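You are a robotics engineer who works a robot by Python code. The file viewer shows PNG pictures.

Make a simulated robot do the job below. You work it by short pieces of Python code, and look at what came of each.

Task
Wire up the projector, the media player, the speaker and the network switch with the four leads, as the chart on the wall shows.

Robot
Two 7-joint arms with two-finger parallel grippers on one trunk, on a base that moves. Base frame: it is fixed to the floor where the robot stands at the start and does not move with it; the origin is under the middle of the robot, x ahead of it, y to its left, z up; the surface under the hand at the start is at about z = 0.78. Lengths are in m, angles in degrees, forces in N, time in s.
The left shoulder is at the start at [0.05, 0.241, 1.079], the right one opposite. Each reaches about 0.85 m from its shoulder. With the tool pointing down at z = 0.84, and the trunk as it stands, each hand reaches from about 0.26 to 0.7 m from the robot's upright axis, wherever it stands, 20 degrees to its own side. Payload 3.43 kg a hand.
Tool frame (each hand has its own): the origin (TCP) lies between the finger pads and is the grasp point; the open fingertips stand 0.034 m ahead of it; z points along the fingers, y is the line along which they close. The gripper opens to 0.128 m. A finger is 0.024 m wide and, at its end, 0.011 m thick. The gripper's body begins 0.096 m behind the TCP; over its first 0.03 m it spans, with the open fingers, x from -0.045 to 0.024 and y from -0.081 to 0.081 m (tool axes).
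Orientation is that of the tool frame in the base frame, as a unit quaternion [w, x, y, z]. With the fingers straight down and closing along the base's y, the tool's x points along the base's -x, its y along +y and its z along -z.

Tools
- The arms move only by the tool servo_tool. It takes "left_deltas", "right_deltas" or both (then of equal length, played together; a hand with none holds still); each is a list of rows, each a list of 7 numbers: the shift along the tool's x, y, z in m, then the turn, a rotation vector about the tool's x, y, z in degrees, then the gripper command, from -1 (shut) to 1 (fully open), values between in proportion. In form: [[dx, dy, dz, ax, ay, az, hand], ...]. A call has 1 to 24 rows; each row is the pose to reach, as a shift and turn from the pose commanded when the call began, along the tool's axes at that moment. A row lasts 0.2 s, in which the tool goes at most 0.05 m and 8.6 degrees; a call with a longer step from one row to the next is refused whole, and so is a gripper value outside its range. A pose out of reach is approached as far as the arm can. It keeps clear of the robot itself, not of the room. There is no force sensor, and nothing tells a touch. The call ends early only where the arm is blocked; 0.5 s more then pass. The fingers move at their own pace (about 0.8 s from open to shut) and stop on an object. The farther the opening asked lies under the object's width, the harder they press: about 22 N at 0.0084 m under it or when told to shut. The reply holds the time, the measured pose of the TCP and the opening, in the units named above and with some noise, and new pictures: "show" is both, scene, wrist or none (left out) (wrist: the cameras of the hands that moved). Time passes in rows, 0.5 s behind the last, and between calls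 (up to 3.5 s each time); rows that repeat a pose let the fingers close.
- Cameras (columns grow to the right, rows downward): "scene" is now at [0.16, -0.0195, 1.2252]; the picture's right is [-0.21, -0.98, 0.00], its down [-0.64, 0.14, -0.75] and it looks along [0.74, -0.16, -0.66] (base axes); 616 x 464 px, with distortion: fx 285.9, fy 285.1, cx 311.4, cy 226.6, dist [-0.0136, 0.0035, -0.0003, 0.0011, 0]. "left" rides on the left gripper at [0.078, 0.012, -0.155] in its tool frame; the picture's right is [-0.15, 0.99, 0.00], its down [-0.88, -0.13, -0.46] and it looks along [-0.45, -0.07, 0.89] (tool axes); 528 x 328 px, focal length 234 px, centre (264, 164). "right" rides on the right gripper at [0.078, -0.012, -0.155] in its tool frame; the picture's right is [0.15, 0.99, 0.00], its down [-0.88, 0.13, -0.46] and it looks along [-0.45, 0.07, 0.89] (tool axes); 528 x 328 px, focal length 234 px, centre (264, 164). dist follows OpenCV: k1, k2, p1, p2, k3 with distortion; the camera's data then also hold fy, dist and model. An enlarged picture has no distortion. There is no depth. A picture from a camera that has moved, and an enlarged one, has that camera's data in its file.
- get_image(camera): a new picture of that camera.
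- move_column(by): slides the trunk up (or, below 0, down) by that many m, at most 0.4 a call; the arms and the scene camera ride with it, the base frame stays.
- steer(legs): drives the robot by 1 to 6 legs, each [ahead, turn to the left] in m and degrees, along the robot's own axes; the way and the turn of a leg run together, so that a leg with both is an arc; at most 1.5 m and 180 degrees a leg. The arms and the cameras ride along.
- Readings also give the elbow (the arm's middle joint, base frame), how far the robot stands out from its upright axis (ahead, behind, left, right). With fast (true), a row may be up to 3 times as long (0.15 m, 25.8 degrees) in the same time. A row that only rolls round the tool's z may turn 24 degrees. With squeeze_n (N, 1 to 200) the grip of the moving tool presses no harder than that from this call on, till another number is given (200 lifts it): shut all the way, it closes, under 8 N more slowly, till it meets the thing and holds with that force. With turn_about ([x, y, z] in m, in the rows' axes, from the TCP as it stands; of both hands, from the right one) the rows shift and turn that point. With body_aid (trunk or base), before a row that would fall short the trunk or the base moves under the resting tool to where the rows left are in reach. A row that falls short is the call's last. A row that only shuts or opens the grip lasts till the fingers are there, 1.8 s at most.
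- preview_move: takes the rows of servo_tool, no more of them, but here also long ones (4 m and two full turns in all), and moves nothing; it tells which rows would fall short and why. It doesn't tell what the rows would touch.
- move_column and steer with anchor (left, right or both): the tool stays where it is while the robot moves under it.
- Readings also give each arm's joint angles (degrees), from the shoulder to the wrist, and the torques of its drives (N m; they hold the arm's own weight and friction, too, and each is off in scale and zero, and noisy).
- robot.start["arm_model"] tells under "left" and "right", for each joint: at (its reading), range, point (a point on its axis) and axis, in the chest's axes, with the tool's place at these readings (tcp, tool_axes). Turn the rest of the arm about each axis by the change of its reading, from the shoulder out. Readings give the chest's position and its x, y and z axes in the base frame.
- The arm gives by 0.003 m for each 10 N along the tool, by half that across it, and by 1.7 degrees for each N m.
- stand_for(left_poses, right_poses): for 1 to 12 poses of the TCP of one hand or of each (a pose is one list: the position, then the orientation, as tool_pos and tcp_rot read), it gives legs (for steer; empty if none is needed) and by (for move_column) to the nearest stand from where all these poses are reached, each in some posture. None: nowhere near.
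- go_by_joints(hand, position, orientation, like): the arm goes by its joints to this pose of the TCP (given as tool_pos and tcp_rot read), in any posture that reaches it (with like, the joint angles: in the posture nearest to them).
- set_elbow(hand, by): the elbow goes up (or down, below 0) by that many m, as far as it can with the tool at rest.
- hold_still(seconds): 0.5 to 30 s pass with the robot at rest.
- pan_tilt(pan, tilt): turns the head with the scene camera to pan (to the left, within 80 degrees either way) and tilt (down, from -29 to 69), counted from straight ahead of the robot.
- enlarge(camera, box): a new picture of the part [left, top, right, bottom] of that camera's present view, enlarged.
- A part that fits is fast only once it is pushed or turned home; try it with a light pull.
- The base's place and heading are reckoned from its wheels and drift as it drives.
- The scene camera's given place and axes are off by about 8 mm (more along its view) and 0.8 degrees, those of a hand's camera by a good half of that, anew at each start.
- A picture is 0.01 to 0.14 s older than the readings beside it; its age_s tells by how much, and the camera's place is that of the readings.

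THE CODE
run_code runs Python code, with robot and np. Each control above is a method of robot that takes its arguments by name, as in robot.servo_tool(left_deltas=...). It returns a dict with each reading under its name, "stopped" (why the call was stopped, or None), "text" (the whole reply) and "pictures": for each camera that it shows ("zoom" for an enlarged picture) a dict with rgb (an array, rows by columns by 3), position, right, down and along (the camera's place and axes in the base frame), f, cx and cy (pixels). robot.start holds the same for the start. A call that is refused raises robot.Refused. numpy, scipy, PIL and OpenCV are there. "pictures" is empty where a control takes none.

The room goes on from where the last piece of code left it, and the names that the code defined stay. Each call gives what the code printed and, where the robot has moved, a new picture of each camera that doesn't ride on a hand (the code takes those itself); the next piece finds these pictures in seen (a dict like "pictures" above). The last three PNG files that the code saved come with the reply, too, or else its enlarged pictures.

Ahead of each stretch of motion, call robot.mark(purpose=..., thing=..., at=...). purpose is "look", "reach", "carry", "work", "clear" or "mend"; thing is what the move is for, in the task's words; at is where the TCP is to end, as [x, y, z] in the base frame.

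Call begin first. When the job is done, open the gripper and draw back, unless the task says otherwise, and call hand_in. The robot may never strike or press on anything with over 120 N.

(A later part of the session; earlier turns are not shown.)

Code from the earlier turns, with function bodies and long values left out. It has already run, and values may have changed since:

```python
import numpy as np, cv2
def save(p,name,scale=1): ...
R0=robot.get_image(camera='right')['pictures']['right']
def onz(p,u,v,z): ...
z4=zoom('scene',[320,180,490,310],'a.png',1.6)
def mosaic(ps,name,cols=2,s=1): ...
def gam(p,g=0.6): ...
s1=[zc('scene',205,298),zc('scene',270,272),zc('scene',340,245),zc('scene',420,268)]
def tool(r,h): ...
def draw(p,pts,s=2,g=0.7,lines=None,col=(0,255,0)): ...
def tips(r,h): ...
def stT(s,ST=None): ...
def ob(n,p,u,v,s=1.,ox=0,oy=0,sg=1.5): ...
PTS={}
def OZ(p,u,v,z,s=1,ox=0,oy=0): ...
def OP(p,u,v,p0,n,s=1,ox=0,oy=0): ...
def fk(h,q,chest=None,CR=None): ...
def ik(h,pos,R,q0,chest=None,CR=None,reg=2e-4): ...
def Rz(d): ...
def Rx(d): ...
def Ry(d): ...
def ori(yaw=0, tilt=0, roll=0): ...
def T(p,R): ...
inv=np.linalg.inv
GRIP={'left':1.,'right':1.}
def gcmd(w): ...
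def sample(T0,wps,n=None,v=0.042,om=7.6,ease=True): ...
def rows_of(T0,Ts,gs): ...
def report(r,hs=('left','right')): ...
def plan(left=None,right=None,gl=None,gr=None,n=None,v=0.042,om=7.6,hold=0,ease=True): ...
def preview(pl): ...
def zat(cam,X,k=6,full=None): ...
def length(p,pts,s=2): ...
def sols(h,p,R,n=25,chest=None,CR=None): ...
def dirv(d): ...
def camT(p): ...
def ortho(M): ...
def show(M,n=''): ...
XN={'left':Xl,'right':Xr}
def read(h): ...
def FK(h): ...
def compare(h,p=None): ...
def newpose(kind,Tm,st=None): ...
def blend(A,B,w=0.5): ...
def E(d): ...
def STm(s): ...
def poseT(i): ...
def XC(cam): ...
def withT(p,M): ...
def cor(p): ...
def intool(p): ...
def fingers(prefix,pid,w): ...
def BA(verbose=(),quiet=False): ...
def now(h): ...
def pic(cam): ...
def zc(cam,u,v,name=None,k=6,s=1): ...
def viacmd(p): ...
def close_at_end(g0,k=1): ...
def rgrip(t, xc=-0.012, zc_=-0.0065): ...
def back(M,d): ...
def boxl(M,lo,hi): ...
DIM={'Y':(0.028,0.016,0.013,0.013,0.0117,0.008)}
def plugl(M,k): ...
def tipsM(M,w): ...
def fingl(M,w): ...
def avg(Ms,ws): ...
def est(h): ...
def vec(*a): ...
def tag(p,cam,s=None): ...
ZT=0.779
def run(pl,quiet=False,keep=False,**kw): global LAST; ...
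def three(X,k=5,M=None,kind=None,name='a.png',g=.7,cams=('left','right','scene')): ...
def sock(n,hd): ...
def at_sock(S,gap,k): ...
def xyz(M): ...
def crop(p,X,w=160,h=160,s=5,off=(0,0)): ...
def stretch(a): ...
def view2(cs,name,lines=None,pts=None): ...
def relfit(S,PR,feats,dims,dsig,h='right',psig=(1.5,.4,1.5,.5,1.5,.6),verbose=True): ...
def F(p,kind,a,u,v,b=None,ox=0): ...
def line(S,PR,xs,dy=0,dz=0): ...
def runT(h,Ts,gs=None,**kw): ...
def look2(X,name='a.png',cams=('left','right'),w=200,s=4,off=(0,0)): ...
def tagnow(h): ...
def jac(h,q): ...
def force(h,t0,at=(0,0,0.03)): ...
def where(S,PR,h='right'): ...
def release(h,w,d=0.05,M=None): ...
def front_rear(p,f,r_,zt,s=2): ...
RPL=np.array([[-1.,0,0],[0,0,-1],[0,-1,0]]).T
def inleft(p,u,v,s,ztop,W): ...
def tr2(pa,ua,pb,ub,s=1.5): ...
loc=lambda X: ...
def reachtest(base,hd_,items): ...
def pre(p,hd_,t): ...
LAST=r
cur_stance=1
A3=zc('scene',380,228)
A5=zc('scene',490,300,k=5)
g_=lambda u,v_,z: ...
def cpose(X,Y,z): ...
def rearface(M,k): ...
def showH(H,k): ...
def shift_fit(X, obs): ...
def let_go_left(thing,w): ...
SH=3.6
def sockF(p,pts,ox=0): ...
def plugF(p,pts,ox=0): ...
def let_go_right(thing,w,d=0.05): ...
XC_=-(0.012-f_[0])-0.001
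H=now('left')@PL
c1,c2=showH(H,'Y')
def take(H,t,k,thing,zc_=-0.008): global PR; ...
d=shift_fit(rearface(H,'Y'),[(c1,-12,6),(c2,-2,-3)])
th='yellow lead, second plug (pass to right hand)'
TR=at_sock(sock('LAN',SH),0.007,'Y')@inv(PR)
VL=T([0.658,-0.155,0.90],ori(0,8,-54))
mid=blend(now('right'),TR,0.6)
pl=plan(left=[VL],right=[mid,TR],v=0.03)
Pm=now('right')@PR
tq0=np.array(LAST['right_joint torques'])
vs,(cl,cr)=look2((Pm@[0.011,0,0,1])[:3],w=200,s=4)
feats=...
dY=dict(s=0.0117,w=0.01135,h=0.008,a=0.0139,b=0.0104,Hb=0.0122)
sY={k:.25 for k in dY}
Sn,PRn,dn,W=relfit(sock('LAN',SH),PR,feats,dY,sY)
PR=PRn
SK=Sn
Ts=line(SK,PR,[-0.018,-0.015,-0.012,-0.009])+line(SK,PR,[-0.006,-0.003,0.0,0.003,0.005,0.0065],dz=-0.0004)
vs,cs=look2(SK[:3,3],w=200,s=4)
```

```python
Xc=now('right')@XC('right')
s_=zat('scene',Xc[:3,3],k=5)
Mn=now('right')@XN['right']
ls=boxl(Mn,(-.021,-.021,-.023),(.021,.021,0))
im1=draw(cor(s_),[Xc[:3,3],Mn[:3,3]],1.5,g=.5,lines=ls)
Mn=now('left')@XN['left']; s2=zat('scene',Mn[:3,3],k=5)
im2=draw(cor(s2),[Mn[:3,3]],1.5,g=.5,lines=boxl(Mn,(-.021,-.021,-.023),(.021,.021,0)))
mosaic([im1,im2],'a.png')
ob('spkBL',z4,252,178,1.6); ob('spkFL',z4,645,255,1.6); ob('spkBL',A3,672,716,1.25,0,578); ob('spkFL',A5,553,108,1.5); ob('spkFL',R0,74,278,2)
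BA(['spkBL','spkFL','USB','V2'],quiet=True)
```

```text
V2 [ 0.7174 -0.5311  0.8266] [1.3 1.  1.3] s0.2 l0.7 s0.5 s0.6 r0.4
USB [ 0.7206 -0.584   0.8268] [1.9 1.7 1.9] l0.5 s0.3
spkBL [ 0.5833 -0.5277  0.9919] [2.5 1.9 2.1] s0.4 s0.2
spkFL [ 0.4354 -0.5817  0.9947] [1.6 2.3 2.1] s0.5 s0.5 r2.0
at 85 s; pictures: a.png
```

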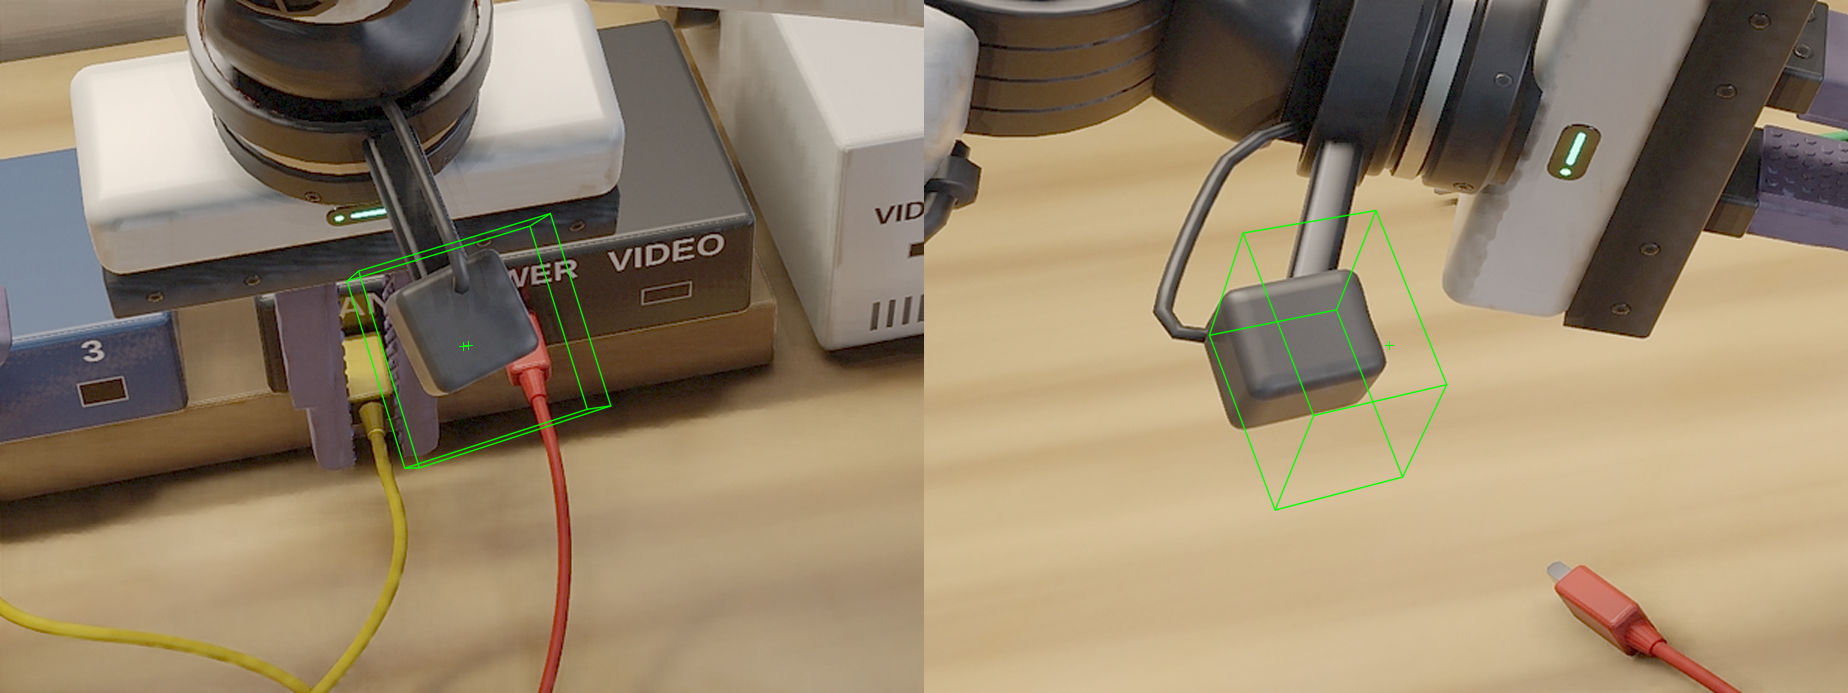

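```python
Af=OZ(s2,1569,574,0.7948,1.5,924); Ar=OZ(s2,1622,620,0.7948,1.5,924); hA=np.degrees(np.arctan2(*(Af-Ar)[1::-1])); print(Af,Ar,hA)
let_go_right('yellow lead in media player LAN',0.025)
H5=T([0.61,-0.29,0.92],Rz(8)@Rx(45)); Wr=back(H5@rgrip(-2),0.045)
robot.mark(purpose='reach',thing='red lead, big plug',at=[float(Af[0]),float(Af[1]),0.816])
HL=T([Af[0],Af[1],0.86],ori(hA)); mid=blend(now('left'),HL,0.5); mid[2,3]+=0.025
pl=plan(left=[mid,HL],right=[Wr],gl=gcmd(0.024),gr=gcmd(0.034)); preview(pl); run(pl); print(LAST['right_elbow'])
lc=zat('left',(Af+Ar)/2)
save(draw(cor(lc),[Af,Ar],2),'a.png')
```

```text
[0.6345 0.0219 0.7948] [0.6156 0.0026 0.7948] 45.54568487659162
t 86.8 rows 4 stopped None
  right [0.6503, -0.2988, 0.8963] w 0.0249 q [88.2, 12.1, -93.5, 73.0, 76.1, -78.0, 61.4] tq [17.18, -0.91, 7.64, 0.13, -0.23, 0.01, -0.07]
10 rows: every row is in reach
t 89.3 rows 10 stopped None
  left [0.6269, 0.0154, 0.8587] w 0.024 q [90.6, 37.1, -104.1, 68.1, -84.3, 77.5, -106.2] tq [17.01, 1.02, 7.19, -0.52, 0.03, 0.02, 0.06]
  read-cmd(tool) [1.6173 0.8529 1.3   ] [-0.0612 -0.15   -0.0019]
  fk-cmd(tool)   [ 1.846  -0.9336 -1.1109] [-0.0435  0.0446 -0.0397]
  right [0.5923, -0.3511, 0.9719] w 0.0339 q [74.1, 37.1, -68.1, 78.4, 114.4, -76.8, 29.3] tq [15.84, 0.2, 7.67, 1.75, 0.68, 0.14, -0.07]
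  read-cmd(tool) [-1.2237 -0.6363 -1.2068] [-0.0299 -0.2204 -0.1059]
  fk-cmd(tool)   [-1.3679  0.2899 -3.1156] [ 0.0426 -0.1126 -0.1816]
[0.3829, -0.6888, 1.0976]
at 89 s; pictures: scene, a.png
```

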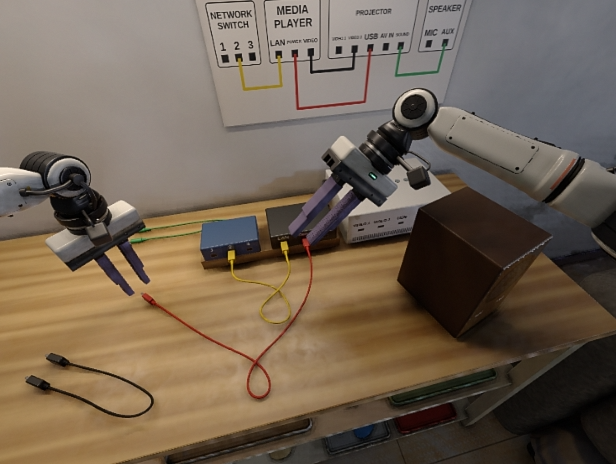

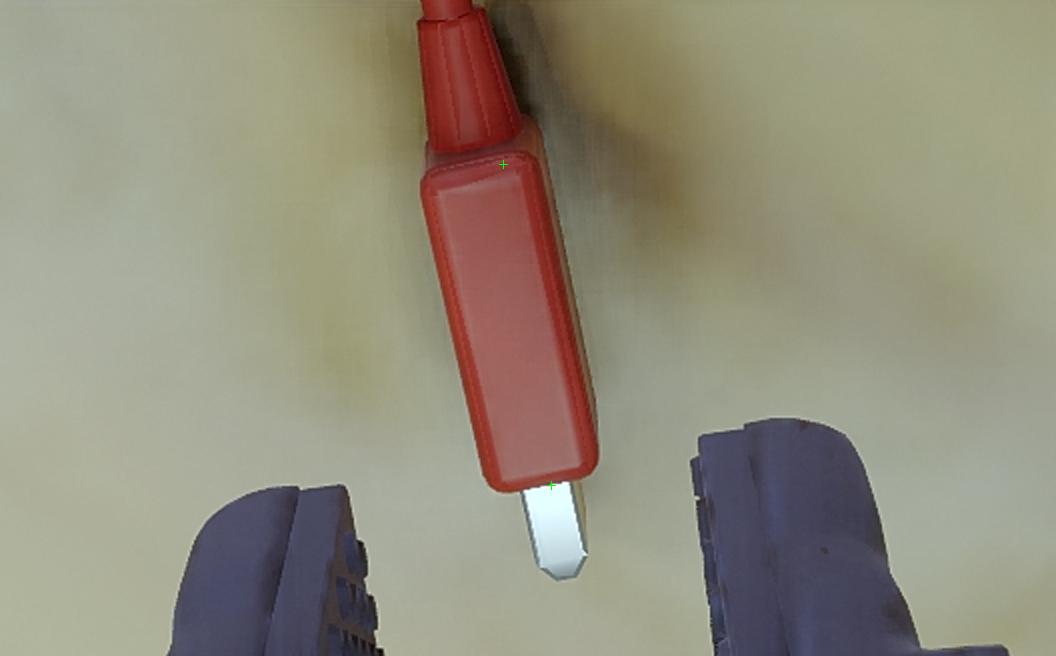

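```python
fr,hd=front_rear(lc,(547,485),(477,162),0.7945)
c=cor(lc); zt=0.7945
print('tip',np.linalg.norm((onz(c,564/2,579/2,zt-.002)-onz(c,547/2,485/2,zt))[:2]),np.linalg.norm(onz(c,521/2,490/2,zt-.002)-onz(c,573/2,482/2,zt-.002)),np.linalg.norm(onz(c,480/2,462/2,zt)-onz(c,597/2,440/2,zt)))
g=fr+dirv(hd)*0.001; g[2]=ZT+0.034+0.002
robot.mark(purpose='reach',thing='red lead, big plug',at=[float(x) for x in g])
run(plan(left=[T(g+[0,0,0.02],ori(hd)),T(g,ori(hd))],v=0.025,hold=2,gl=close_at_end(GRIP['left'])))
zg=now('left')[2,3]; v0=zat('left',(now('left')@[0.005,0,0.027,1])[:3])
R8=pic('right'); r8=zat('right',PTS['VIDEO'],full=R8)
mosaic([draw(cor(v0),None,1.5,g=.6),draw(cor(R8),[PTS[k] for k in ('VIDEO','V1','V2','USB')],1.5,g=.6)],'a.png')
```

```text
[0.6349 0.0218 0.7945] [0.6168 0.001  0.7945] len 0.027514532015409182 head 49.05790585176458
tip 0.0093162461049069 0.004447639287657808 0.009920791306828203
t 91.0 rows 5 stopped None
  left [0.631, 0.0173, 0.8143] w 0.0088 q [85.8, 35.6, -104.7, 64.6, -85.7, 72.8, -104.2] tq [16.44, 0.85, 7.14, -0.83, 0.11, 0.05, -0.02]
  read-cmd(tool) [-1.4626 -0.5674  0.7   ] [0.     0.     0.1252]
  fk-cmd(tool)   [-0.9865 -0.5781 -1.1663] [ 0.234  -0.1029 -0.0299]
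at 91 s; pictures: scene, a.png
```

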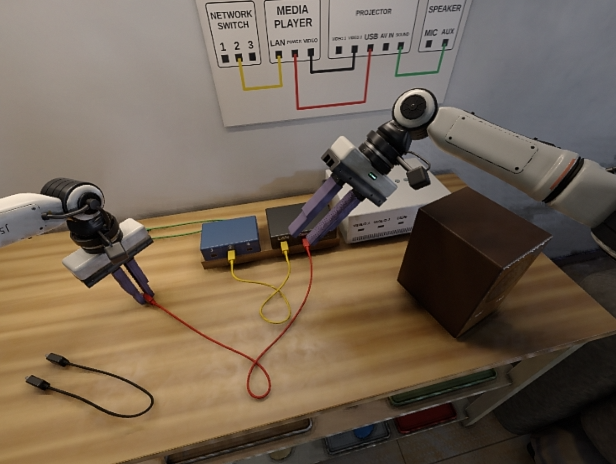

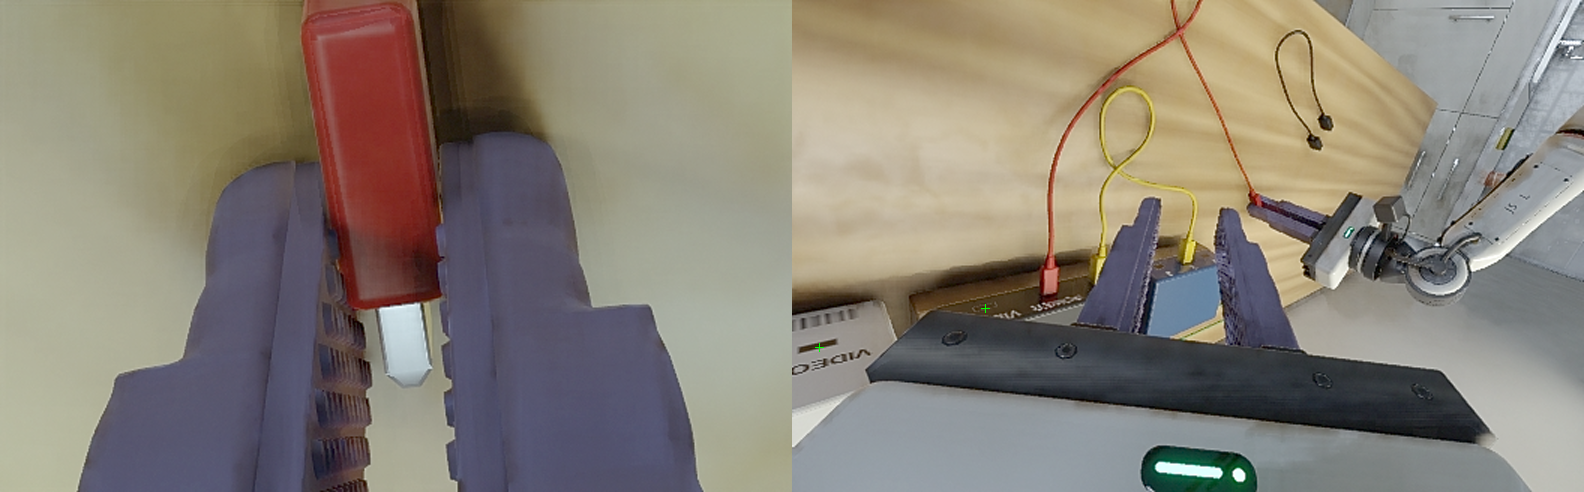

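```python
DIM['A']=(0.0275,0.016,0.010,0.0095,0.012,0.0045)
f_=onz(intool(v0),400/1.5,304/1.5,zg-0.7945); print(f_,zg)
PL=T([f_[0],0,f_[2]+0.0075],RPL); TLh=H5@inv(PL); XC_=-(0.012-f_[0])-0.002
L_=now('left'); m1=T(L_[:3,3]+[-0.004,-0.008,0.055],ori(hd-3,0,-2)); m2=blend(m1,TLh,0.45); m2[:3,3]+=[0.005,0.0,0.035]
robot.mark(purpose='carry',thing='red lead, big plug (pass to right hand)',at=xyz(TLh))
pl=plan(left=[m1,m2,TLh],v=0.03,om=7); preview(pl); run(pl)
H=now('left')@PL
v={c:zat(c,(H@[-0.015,0,0,1])[:3]) for c in ('left','right','scene')}
c1,c2=showH(H,'A'); save(draw(cor(v['left']),None,1.5,lines=plugl(H,'A')),'b.png')
```

```text
[ 0.0016 -0.0001  0.0211] 0.8155597852399538
14 rows: every row is in reach
t 94.2 rows 14 stopped None
  left [0.6036, -0.2745, 0.9401] w 0.0088 q [80.8, 31.2, -86.1, 84.1, -69.7, 51.4, -131.7] tq [15.67, 1.82, 8.54, 1.07, 0.44, -0.67, 0.05]
  read-cmd(tool) [-0.3935  0.9509 -0.8168] [-0.0875 -0.0976  0.0727]
  fk-cmd(tool)   [-0.2975 -1.211   0.0458] [-0.0712 -0.0089 -0.0016]
at 94 s; pictures: scene, a.png, b.png
```

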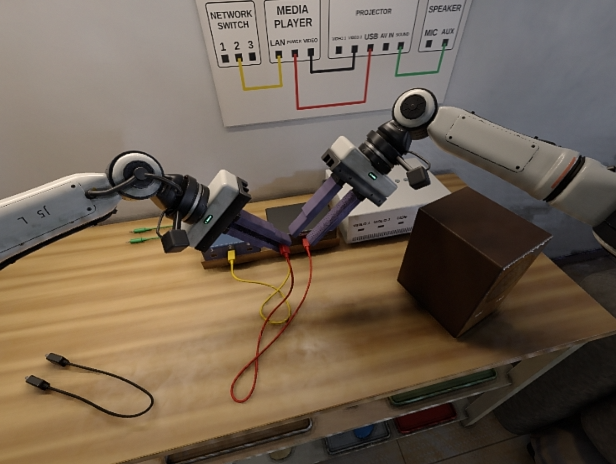

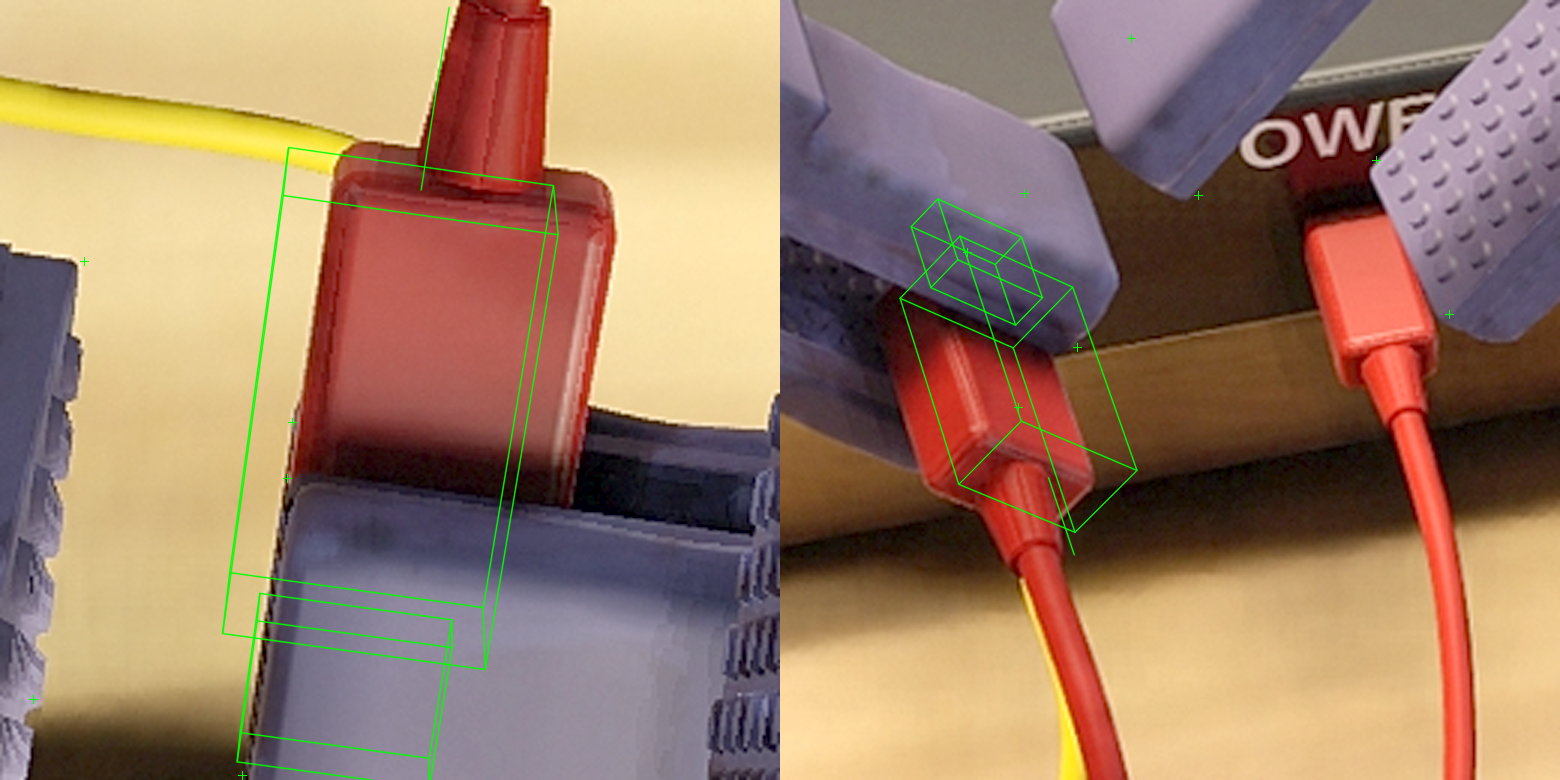

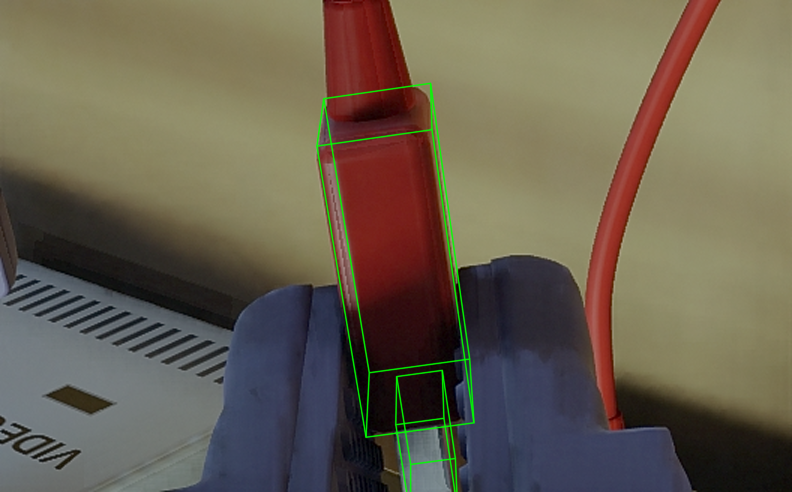

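```python
d=shift_fit(rearface(H,'A'),[(c1,56,-3),(c2,-31,-13)]); print(H[:3,:3].T@d*1000); H[:3,3]+=d
dx=(H[:3,:3].T@d)[0]; XC_=XC_-max(dx,0)*0.5
th='red lead, big plug (pass to right hand)'
take(H,-2,'A',th,zc_=-0.007)
PH=3.6
TR=at_sock(sock('USB',PH),0.008,'A')@inv(PR); print(TR[:3,3])
ch=np.array(LAST['chest position']); ql=np.array(LAST['left_joint angles']); S_=inv(STm(cur_stance))
for yaw,tilt,roll,spin in [(0,8,-54,0),(0,8,-54,-12),(10,8,-54,0),(0,15,-54,-12)]:
    VL=T([0.66,-0.385,0.905],ori(yaw,tilt,roll)@Rz(spin)); M=S_@VL; q,e=ik('left',M[:3,3],M[:3,:3],ql)
    cam=VL@XC('left'); d_=PTS['USB']-cam[:3,3]; t_=inv(VL)@np.r_[PTS['USB']-[0.008,0,0],1]; c0=XC('left')[:3,3]; hit=c0+(t_[:3]-c0)*(0.034-c0[2])/(t_[2]-c0[2])
    print(yaw,tilt,roll,spin,q.round(0),round(e,1),'az',np.degrees(np.arctan2(-d_[1],d_[0])).round(0),'el',np.degrees(np.arcsin(-d_[2]/np.linalg.norm(d_))).round(0),'ray at tips',hit.round(3))
```

```text
shift [-0.7384  2.6127  2.082 ] res [0.6 1.  1.3 2.2]
[-0.3662  3.3741 -0.4334]
t 95.9 rows 5 stopped None
  right [0.5814, -0.3138, 0.9399] w 0.0162 q [71.5, 33.9, -70.5, 80.0, 111.6, -71.3, 31.1] tq [16.22, 0.78, 7.81, 1.79, 0.53, 0.18, -0.04]
  read-cmd(tool) [2.0957 0.4608 3.335 ] [0.1185 0.0125 0.0132]
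  fk-cmd(tool)   [1.3266 0.5816 1.2493] [ 0.108  -0.0132 -0.2239]
[ 0.6788 -0.5867  0.8529]
0 8 -54 0 [  72.   10.  -81.   59.  -67.   44. -149.] 0.0 az 64.0 el 23.0 ray at tips [ 0.025 -0.023  0.034]
0 8 -54 -12 [  73.   10.  -82.   59.  -66.   44. -137.] 0.0 az 63.0 el 26.0 ray at tips [ 0.031 -0.025  0.034]
10 8 -54 0 [  75.   14.  -89.   70.  -79.   32. -126.] 0.0 az 59.0 el 24.0 ray at tips [ 0.044 -0.025  0.034]
0 15 -54 -12 [  74.   14.  -88.   69.  -75.   32. -124.] 0.0 az 60.0 el 25.0 ray at tips [ 0.045 -0.022  0.034]
at 96 s; pictures: scene
```

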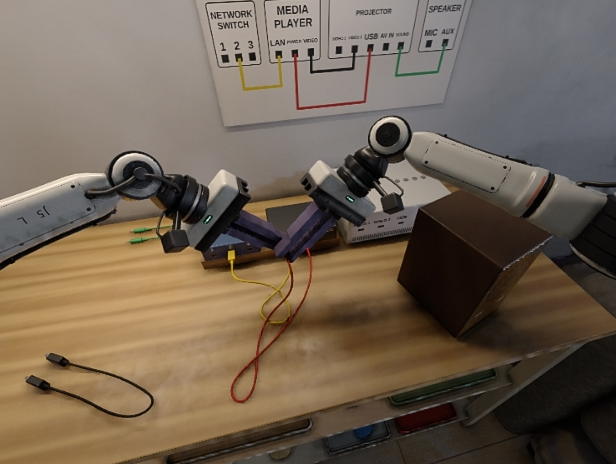

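```python
OBST={'speaker':(T([0.436,-0.586,ZT],Rz(22.3)),(0,-0.132,0),(0.162,0.002,0.215)),
 'proj':(T([0.7115,-0.445,ZT],Rz(3.6)),(0,-0.29,0),(0.2,0,0.096)),
 'player':(T([0.6995,-0.259,ZT],Rz(3.6)),(-0.004,-0.168,0),(0.1,0,0.075)),
 'switch':(T([0.6888,-0.094,ZT],Rz(3.6)),(-0.004,-0.145,0),(0.11,0,0.075)),
 'table':(T([0.34,0,ZT],Rz(3.6)),(0,-0.92,-0.03),(0.6,1,0)),'wall':(T([0.906,0,ZT],Rz(3.6)),(0,-2,0),(0.3,2,1))}
def grid(lo,hi,n): return np.array([[x,y,z] for x in np.linspace(lo[0],hi[0],n[0]) for y in np.linspace(lo[1],hi[1],n[1]) for z in np.linspace(lo[2],hi[2],n[2])])
def handpts(h,w):
    P={'tip':np.r_[grid((-.012,w/2,0.008),(.012,w/2+.011,.034),(3,2,3)),grid((-.012,-w/2-.011,0.008),(.012,-w/2,.034),(3,2,3))],
       'finger':np.r_[grid((-.013,w/2,-.096),(.013,w/2+.018,.008),(2,2,8)),grid((-.013,-w/2-.018,-.096),(.013,-w/2,.008),(2,2,8))],
       'body':grid((-.024,-max(.063,w/2+.017),-.14),(.024,max(.063,w/2+.017),-.096),(3,11,3)),'box':grid((-.06,-.025,-.17),(-.02,.025,-.11),(2,3,4)),
       'wrist':np.array([[.04*np.cos(a),.04*np.sin(a),z] for a in np.linspace(0,6.28,12) for z in np.linspace(-.27,-.14,6)])}
    P['cam']=(XN[h]@np.c_[grid((-.015,-.015,-.034),(.015,.015,-.003),(3,3,2)),np.ones(18)].T).T[:,:3]
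    return P
def dist(X,o):
    M,lo,hi=OBST[o]; x=(X-M[:3,3])@M[:3,:3]; d=np.maximum(np.array(lo)-x,x-np.array(hi))
    return np.linalg.norm(np.maximum(d,0),axis=1)+np.minimum(d.max(1),0)
def clear(pl,lim=0.04,skip=()):
    for h,x in pl.items():
        best={}; q=np.array(LAST[h+'_joint angles']); S_=STm(cur_stance); Ts=[now(h)]+list(x[0]); w0=LAST[h+'_grip_width']
        for i in range(1,len(Ts)):
            w=max((x[1][i-1]+1)*0.064,w0 if x[1][i-1]<=-1 else 0); P=handpts(h,w)
            for fr_ in (0.5,1):
                M=blend(Ts[i-1],Ts[i],fr_); parts={k:p@M[:3,:3].T+M[:3,3] for k,p in P.items()}; rad={}
                if fr_==1:
                    Mb=inv(S_)@M; q,e=ik(h,Mb[:3,3],Mb[:3,:3],q); J=[(S_@np.r_[p,1])[:3] for p in fk(h,q)[2]]
                    parts['fore']=np.linspace(J[3],J[5],12); parts['upper']=np.linspace(J[1],J[3],10); rad={'fore':.058,'upper':.06}
                for k,X in parts.items():
                    for o in OBST:
                        dd=dist(X,o).min()-rad.get(k,0)
                        if dd<best.get((k,o),(9,))[0]: best[(k,o)]=(dd,i)
        print(h,'clear:',{k:(round(d*1000),i) for k,(d,i) in best.items() if d<lim and k not in skip},'q',q.round(0))
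let_go_left(th,0.026)
VL=T([0.655,-0.385,0.905],ori(0,8,-54))
W1=T([0.625,-0.39,0.93],ori(6,-2,15)); W2=T([0.668,-0.49,0.888],TR[:3,:3])
pl=plan(left=[VL],right=[W1,W2,TR],v=0.03); clear(pl); preview(pl)
def handgap(pl):
    out=[]
    for i in range(len(pl['left'][0])):
        A_,B_=[np.concatenate(list(handpts(h,0.03).values()))@pl[h][0][i][:3,:3].T+pl[h][0][i][:3,3] for h in ('left','right')]
        out.append(round(np.linalg.norm(A_[:,None]-B_[None],axis=2).min()*1000))
    print('hand gap',out)
handgap(pl)
```

```text
t 97.4 rows 3 stopped None
  left [0.5993, -0.2464, 0.9652] w 0.026 q [82.8, 36.0, -84.2, 87.2, -67.8, 54.8, -131.9] tq [15.57, 2.13, 9.35, 0.62, 0.62, -0.48, 0.05]
left clear: {('tip', 'player'): (35, 13)} q [  72.   11.  -82.   61.  -68.   43. -147.]
right clear: {('tip', 'proj'): (29, 12), ('tip', 'table'): (39, 13), ('finger', 'proj'): (27, 12), ('body', 'speaker'): (26, 13), ('wrist', 'speaker'): (28, 13), ('cam', 'speaker'): (13, 13)} q [ 82.  35. -90.  53.  88. -85.  17.]
13 rows: every row is in reach
hand gap [5, 6, 10, 18, 30, 41, 54, 65, 74, 82, 90, 100, 106]
at 97 s; pictures: scene
```

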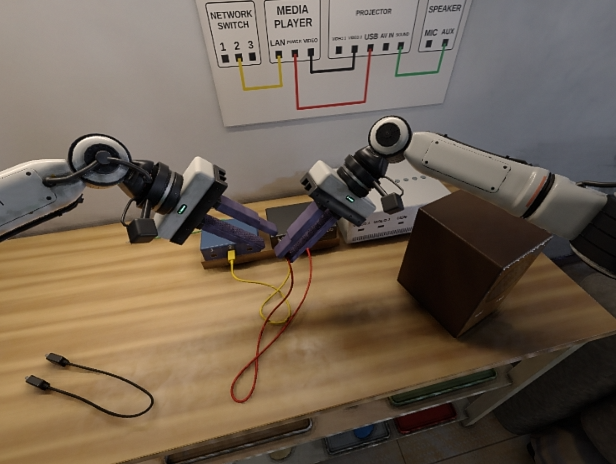

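```python
def delay(pl,h,wps,k,**kw):
    n=len(pl[h][0]); Ts,nm=sample(now(h),wps,n-k,**kw); assert nm<=n-k+1
    Ts=[now(h)]*k+Ts; pl[h]=(Ts,pl[h][1],rows_of(now(h),Ts,pl[h][1]))
delay(pl,'left',[VL],3); handgap(pl)
robot.mark(purpose='carry',thing='red lead to projector USB',at=xyz(TR))
run(pl); print(LAST['right_elbow'])
Pm=now('right')@PR; tq0=np.array(LAST['right_joint torques'])
vs,(cl,cr)=look2((Pm@[0.009,0,0,1])[:3],w=160,s=5)
mosaic([gam(vs['left']),gam(vs['right']),gam(pic('left')),gam(pic('right'))],'b.png',s=1.5)
```

```text
hand gap [6, 22, 42, 55, 61, 69, 77, 83, 82, 88, 94, 102, 106]
t 100.4 rows 13 stopped None
  left [0.6494, -0.3913, 0.9041] w 0.026 q [72.6, 11.0, -81.7, 61.5, -68.1, 43.7, -146.6] tq [17.37, 0.97, 7.51, 2.1, 0.51, -0.63, 0.13]
  read-cmd(tool) [0.5069 0.5151 0.7591] [-0.0936  0.0752  0.022 ]
  fk-cmd(tool)   [ 0.376   0.6469 -0.2036] [-0.1132  0.1367 -0.0425]
  right [0.6725, -0.5939, 0.851] w 0.0162 q [82.1, 34.4, -88.8, 52.2, 87.6, -85.6, 16.3] tq [18.48, 0.2, 5.75, 0.98, -0.16, -0.28, 0.0]
  read-cmd(tool) [ 1.43   -1.2312  1.925 ] [-0.1652  0.297   0.2728]
  fk-cmd(tool)   [-0.3603  0.8697  2.1818] [-0.1982  0.3043  0.0901]
[0.3951, -0.676, 1.1193]
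at 100 s; pictures: scene, a.png, b.png
```

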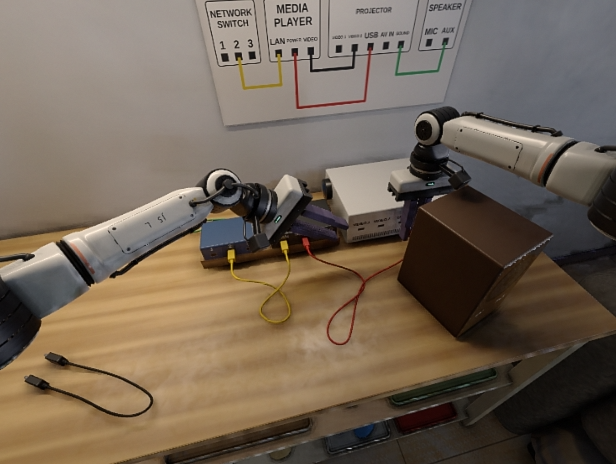

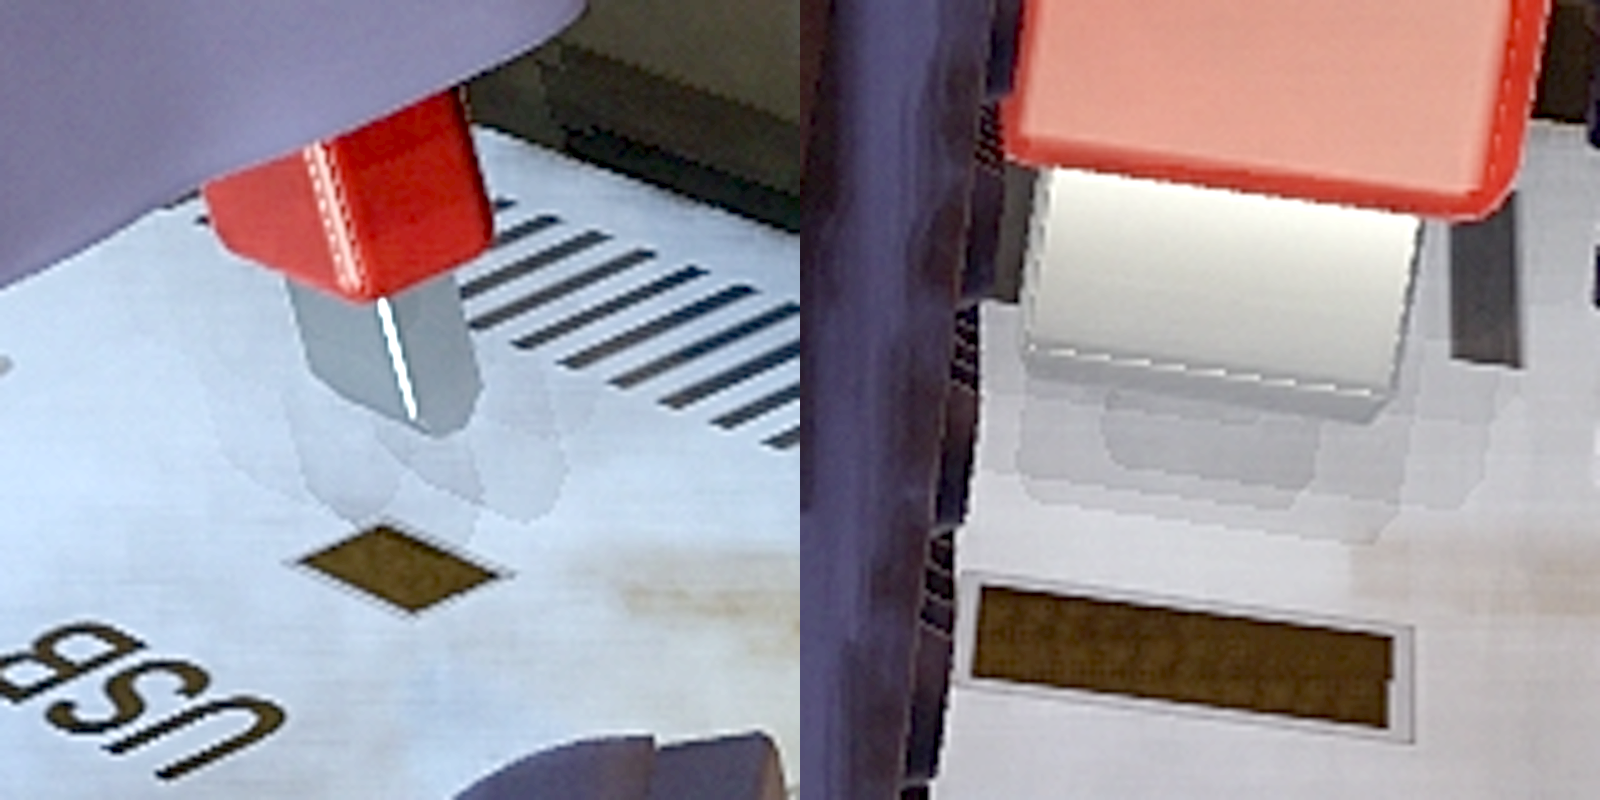

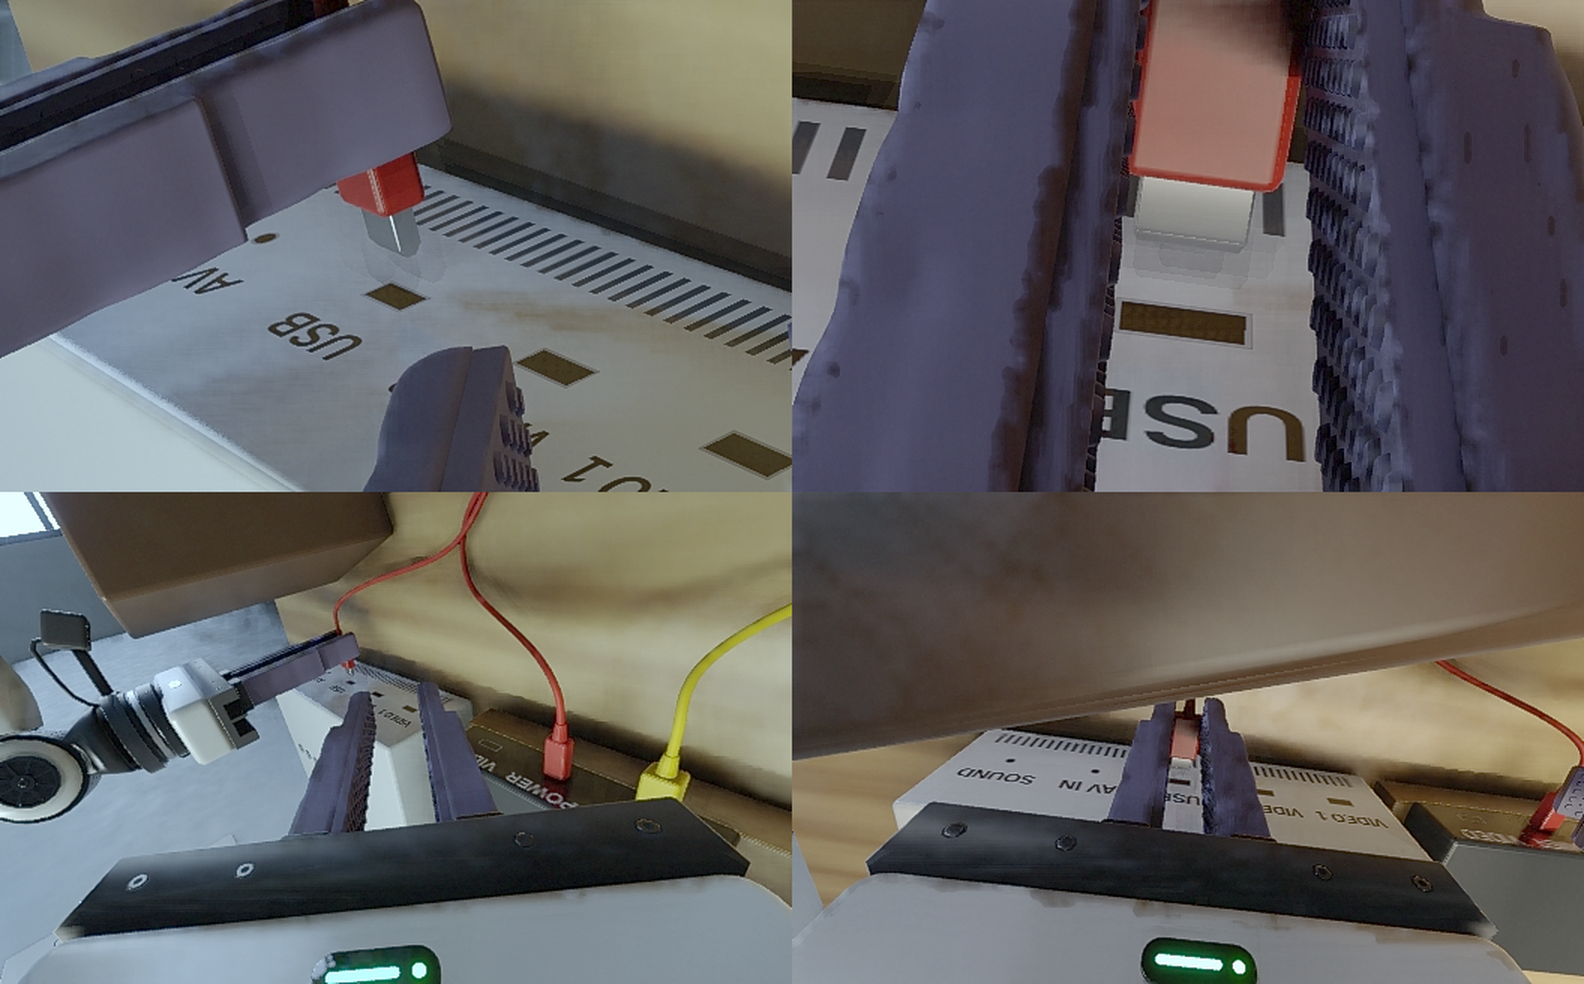

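```python
feats=sockF(cl,dict(tr=(298,562),tl=(414,612),bl=(502,575),br=(385,524)))+sockF(cr,dict(br=(982,585),bl=(1395,636),tl=(1388,730),tr=(970,675)),800)
feats+=plugF(cl,dict(e_tr=(287,282),s_tr=(309,370),e_tl=(383,302),s_tl=(412,418),e_bl=(455,275),s_bl=(483,388),n_tl=(437,437),B_1=(260,265)))
feats+=plugF(cr,dict(s_tr=(1024,352),s_tl=(1395,399),e_tr=(1040,170),e_tl=(1424,222),n_tr=(1050,384),n_tl=(1368,423),B_1=(1060,167),B_2=(1430,217)),800)
dA=dict(s=0.0077,l=0.0095,w=0.012,h=0.0045,wn=0.0105,hn=0.0018,a=0.0134,b=0.0058,Hb=0.0092); sA=dict(s=.6,l=.5,w=.4,h=.2,wn=.8,hn=.4,a=.6,b=.5,Hb=.4)
Sn,PRn,dn,W=relfit(sock('USB',PH),PR,feats,dA,sA)
ra=zc('right',165,183,k=5); rb=zc('right',340,205,k=5)
mosaic([draw(cor(p),[PTS['V2'],PTS['V1']],1.5,g=.7) for p in (ra,rb)],'a.png')
```

```text
res [-0.1 -0.5  0.5  0.4  0.2  0.  -0.5 -0.3 -0.2 -0.2 -0.9 -0.1  0.6 -0.   0.3  0.6 -0.7 -0.1  0.7  0.2  0.4 -0.2  0.1  0.2 -0.1 -0.3 -0.3 -0.  -0.3
 -0.2  0.6 -0.1  1.6  0.5 -1.3 -0.2 -1.   0.1 -0.3  0.3]
{'s': np.float64(7.75), 'l': np.float64(9.55), 'w': np.float64(11.77), 'h': np.float64(4.46), 'wn': np.float64(10.12), 'hn': np.float64(1.75), 'a': np.float64(13.22), 'b': np.float64(5.6), 'Hb': np.float64(9.18)}
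PR change [-0.48  0.08 -0.85  0.29 -0.43  0.43] S change [-0.25  0.49  0.37  0.05 -0.01  0.05]
shoulder in socket frame [-9.82 -0.49 -2.9   0.37 -0.19  0.25] +- [0.15 0.12 0.18 0.52 1.08 0.55]
at 100 s; pictures: a.png
```

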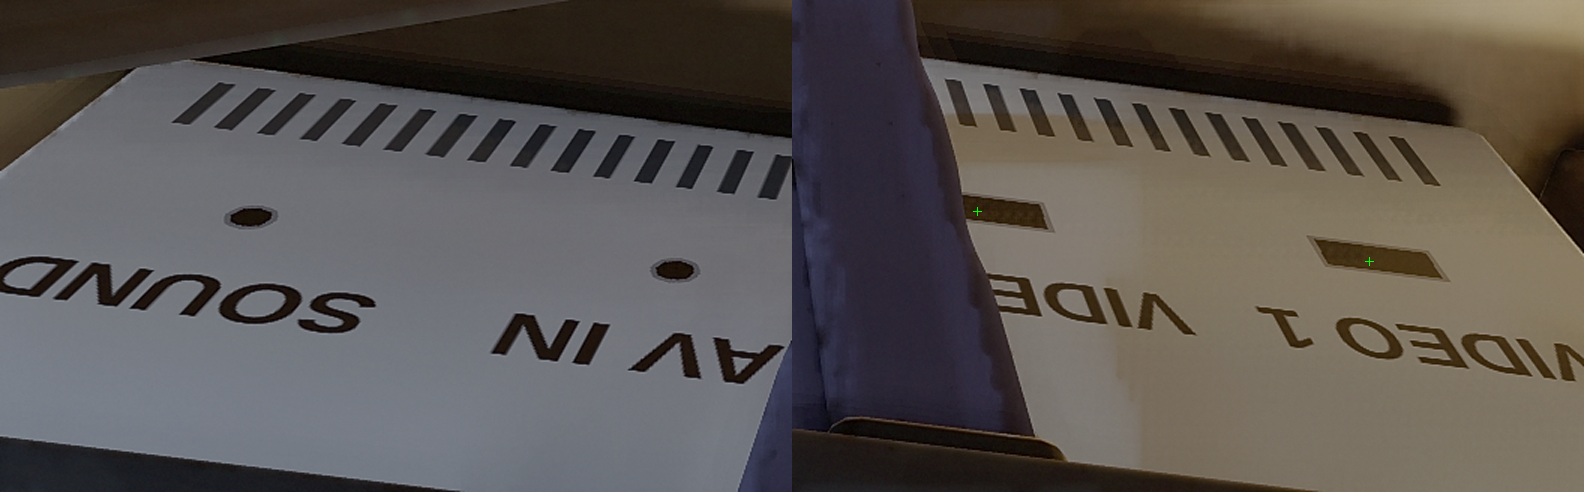

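```python
ob('SOUND',ra,250.5,216.5,1.5); ob('AVIN',ra,675,270.5,1.5); ob('V1',rb,1378,258,1.5,792); ob('USB',cr,1183.75,656.5,1,800,sg=4); ob('USB',cl,399.75,568.25,sg=4)
ob('AVIN',vs['left'],265,238,1.5); ob('V2',vs['left'],557,368,1.5); ob('V1',vs['left'],749,454,1.5); ob('AVIN',s1[2],375,649,1,0,462)
PR=PRn; SK=Sn; dA=dn
def getwhere(S,PR,h='right'): return (inv(S)@STm(cur_stance)@avg([FK(h),read(h)],[.75,.25])@PR)[:3,3]
robot.mark(purpose='work',thing='red lead into projector USB',at=xyz(line(SK,PR,[0])[0]))
runT('right',line(SK,PR,[-0.0145,-0.012,-0.010,-0.0075,-0.005]),keep=True)
print('F',force('right',tq0)); where(SK,PR)
vs,cs=look2((SK@[-0.002,0,0,1])[:3],w=160,s=5)
```

```text
t 101.7 rows 5 stopped None
  right [0.6845, -0.5922, 0.8549] w 0.0162 q [82.6, 30.4, -88.7, 45.0, 87.4, -86.8, 13.3] tq [20.25, -0.04, 6.43, 0.75, -0.52, 1.32, 0.03]
  read-cmd(tool) [ 1.967  -1.4074 -0.6216] [ 0.2978  0.457  -0.2008]
  fk-cmd(tool)   [ 2.4395 -1.7268 -1.2414] [ 0.2315  0.5437 -0.0816]
F [ 6.1109  0.3921 -0.8083]
plug in socket frame [-7.53 -1.69  0.98] [-0.24  0.52  0.12]
at 102 s; pictures: scene, a.png
```

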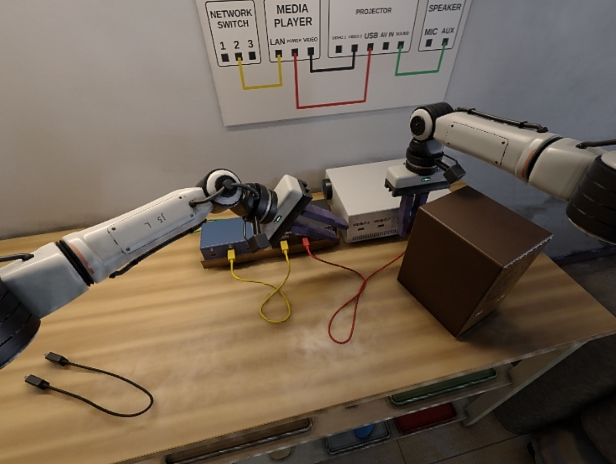

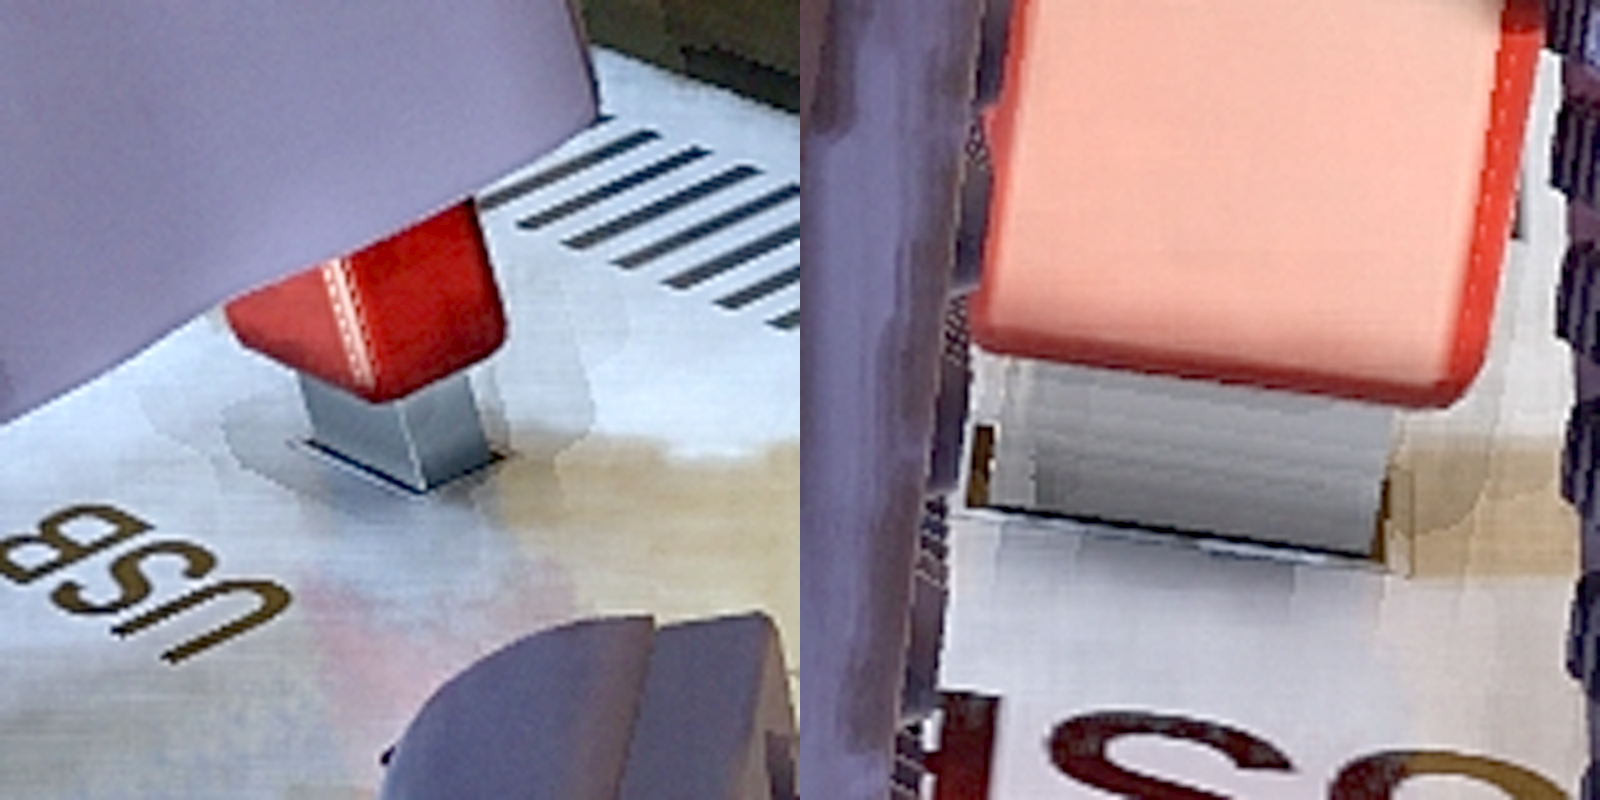

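```python
runT('right',line(SK,PR,[-0.002,0.001,0.0035,0.0055,0.0065],dz=-0.0003),keep=True)
print('F',force('right',tq0)); where(SK,PR)
vs,cs=look2((SK@[-0.002,0,0,1])[:3],w=160,s=5)
```

```text
t 103.0 rows 5 stopped None
  right [0.6923, -0.5919, 0.8543] w 0.0162 q [82.7, 27.0, -88.4, 38.5, 87.5, -87.5, 10.1] tq [23.07, -1.03, 7.29, -0.22, -1.0, 4.03, -0.11]
  read-cmd(tool) [ 5.6469 -1.638  -0.164 ] [ 0.2735  1.2585 -0.2035]
  fk-cmd(tool)   [ 6.3409 -1.0667 -1.4355] [ 0.1551  1.1149 -0.1594]
F [16.3918  0.6174 -2.2439]
plug in socket frame [-0.17 -1.18  0.61] [-0.17  1.15  0.17]
at 103 s; pictures: scene, a.png
```

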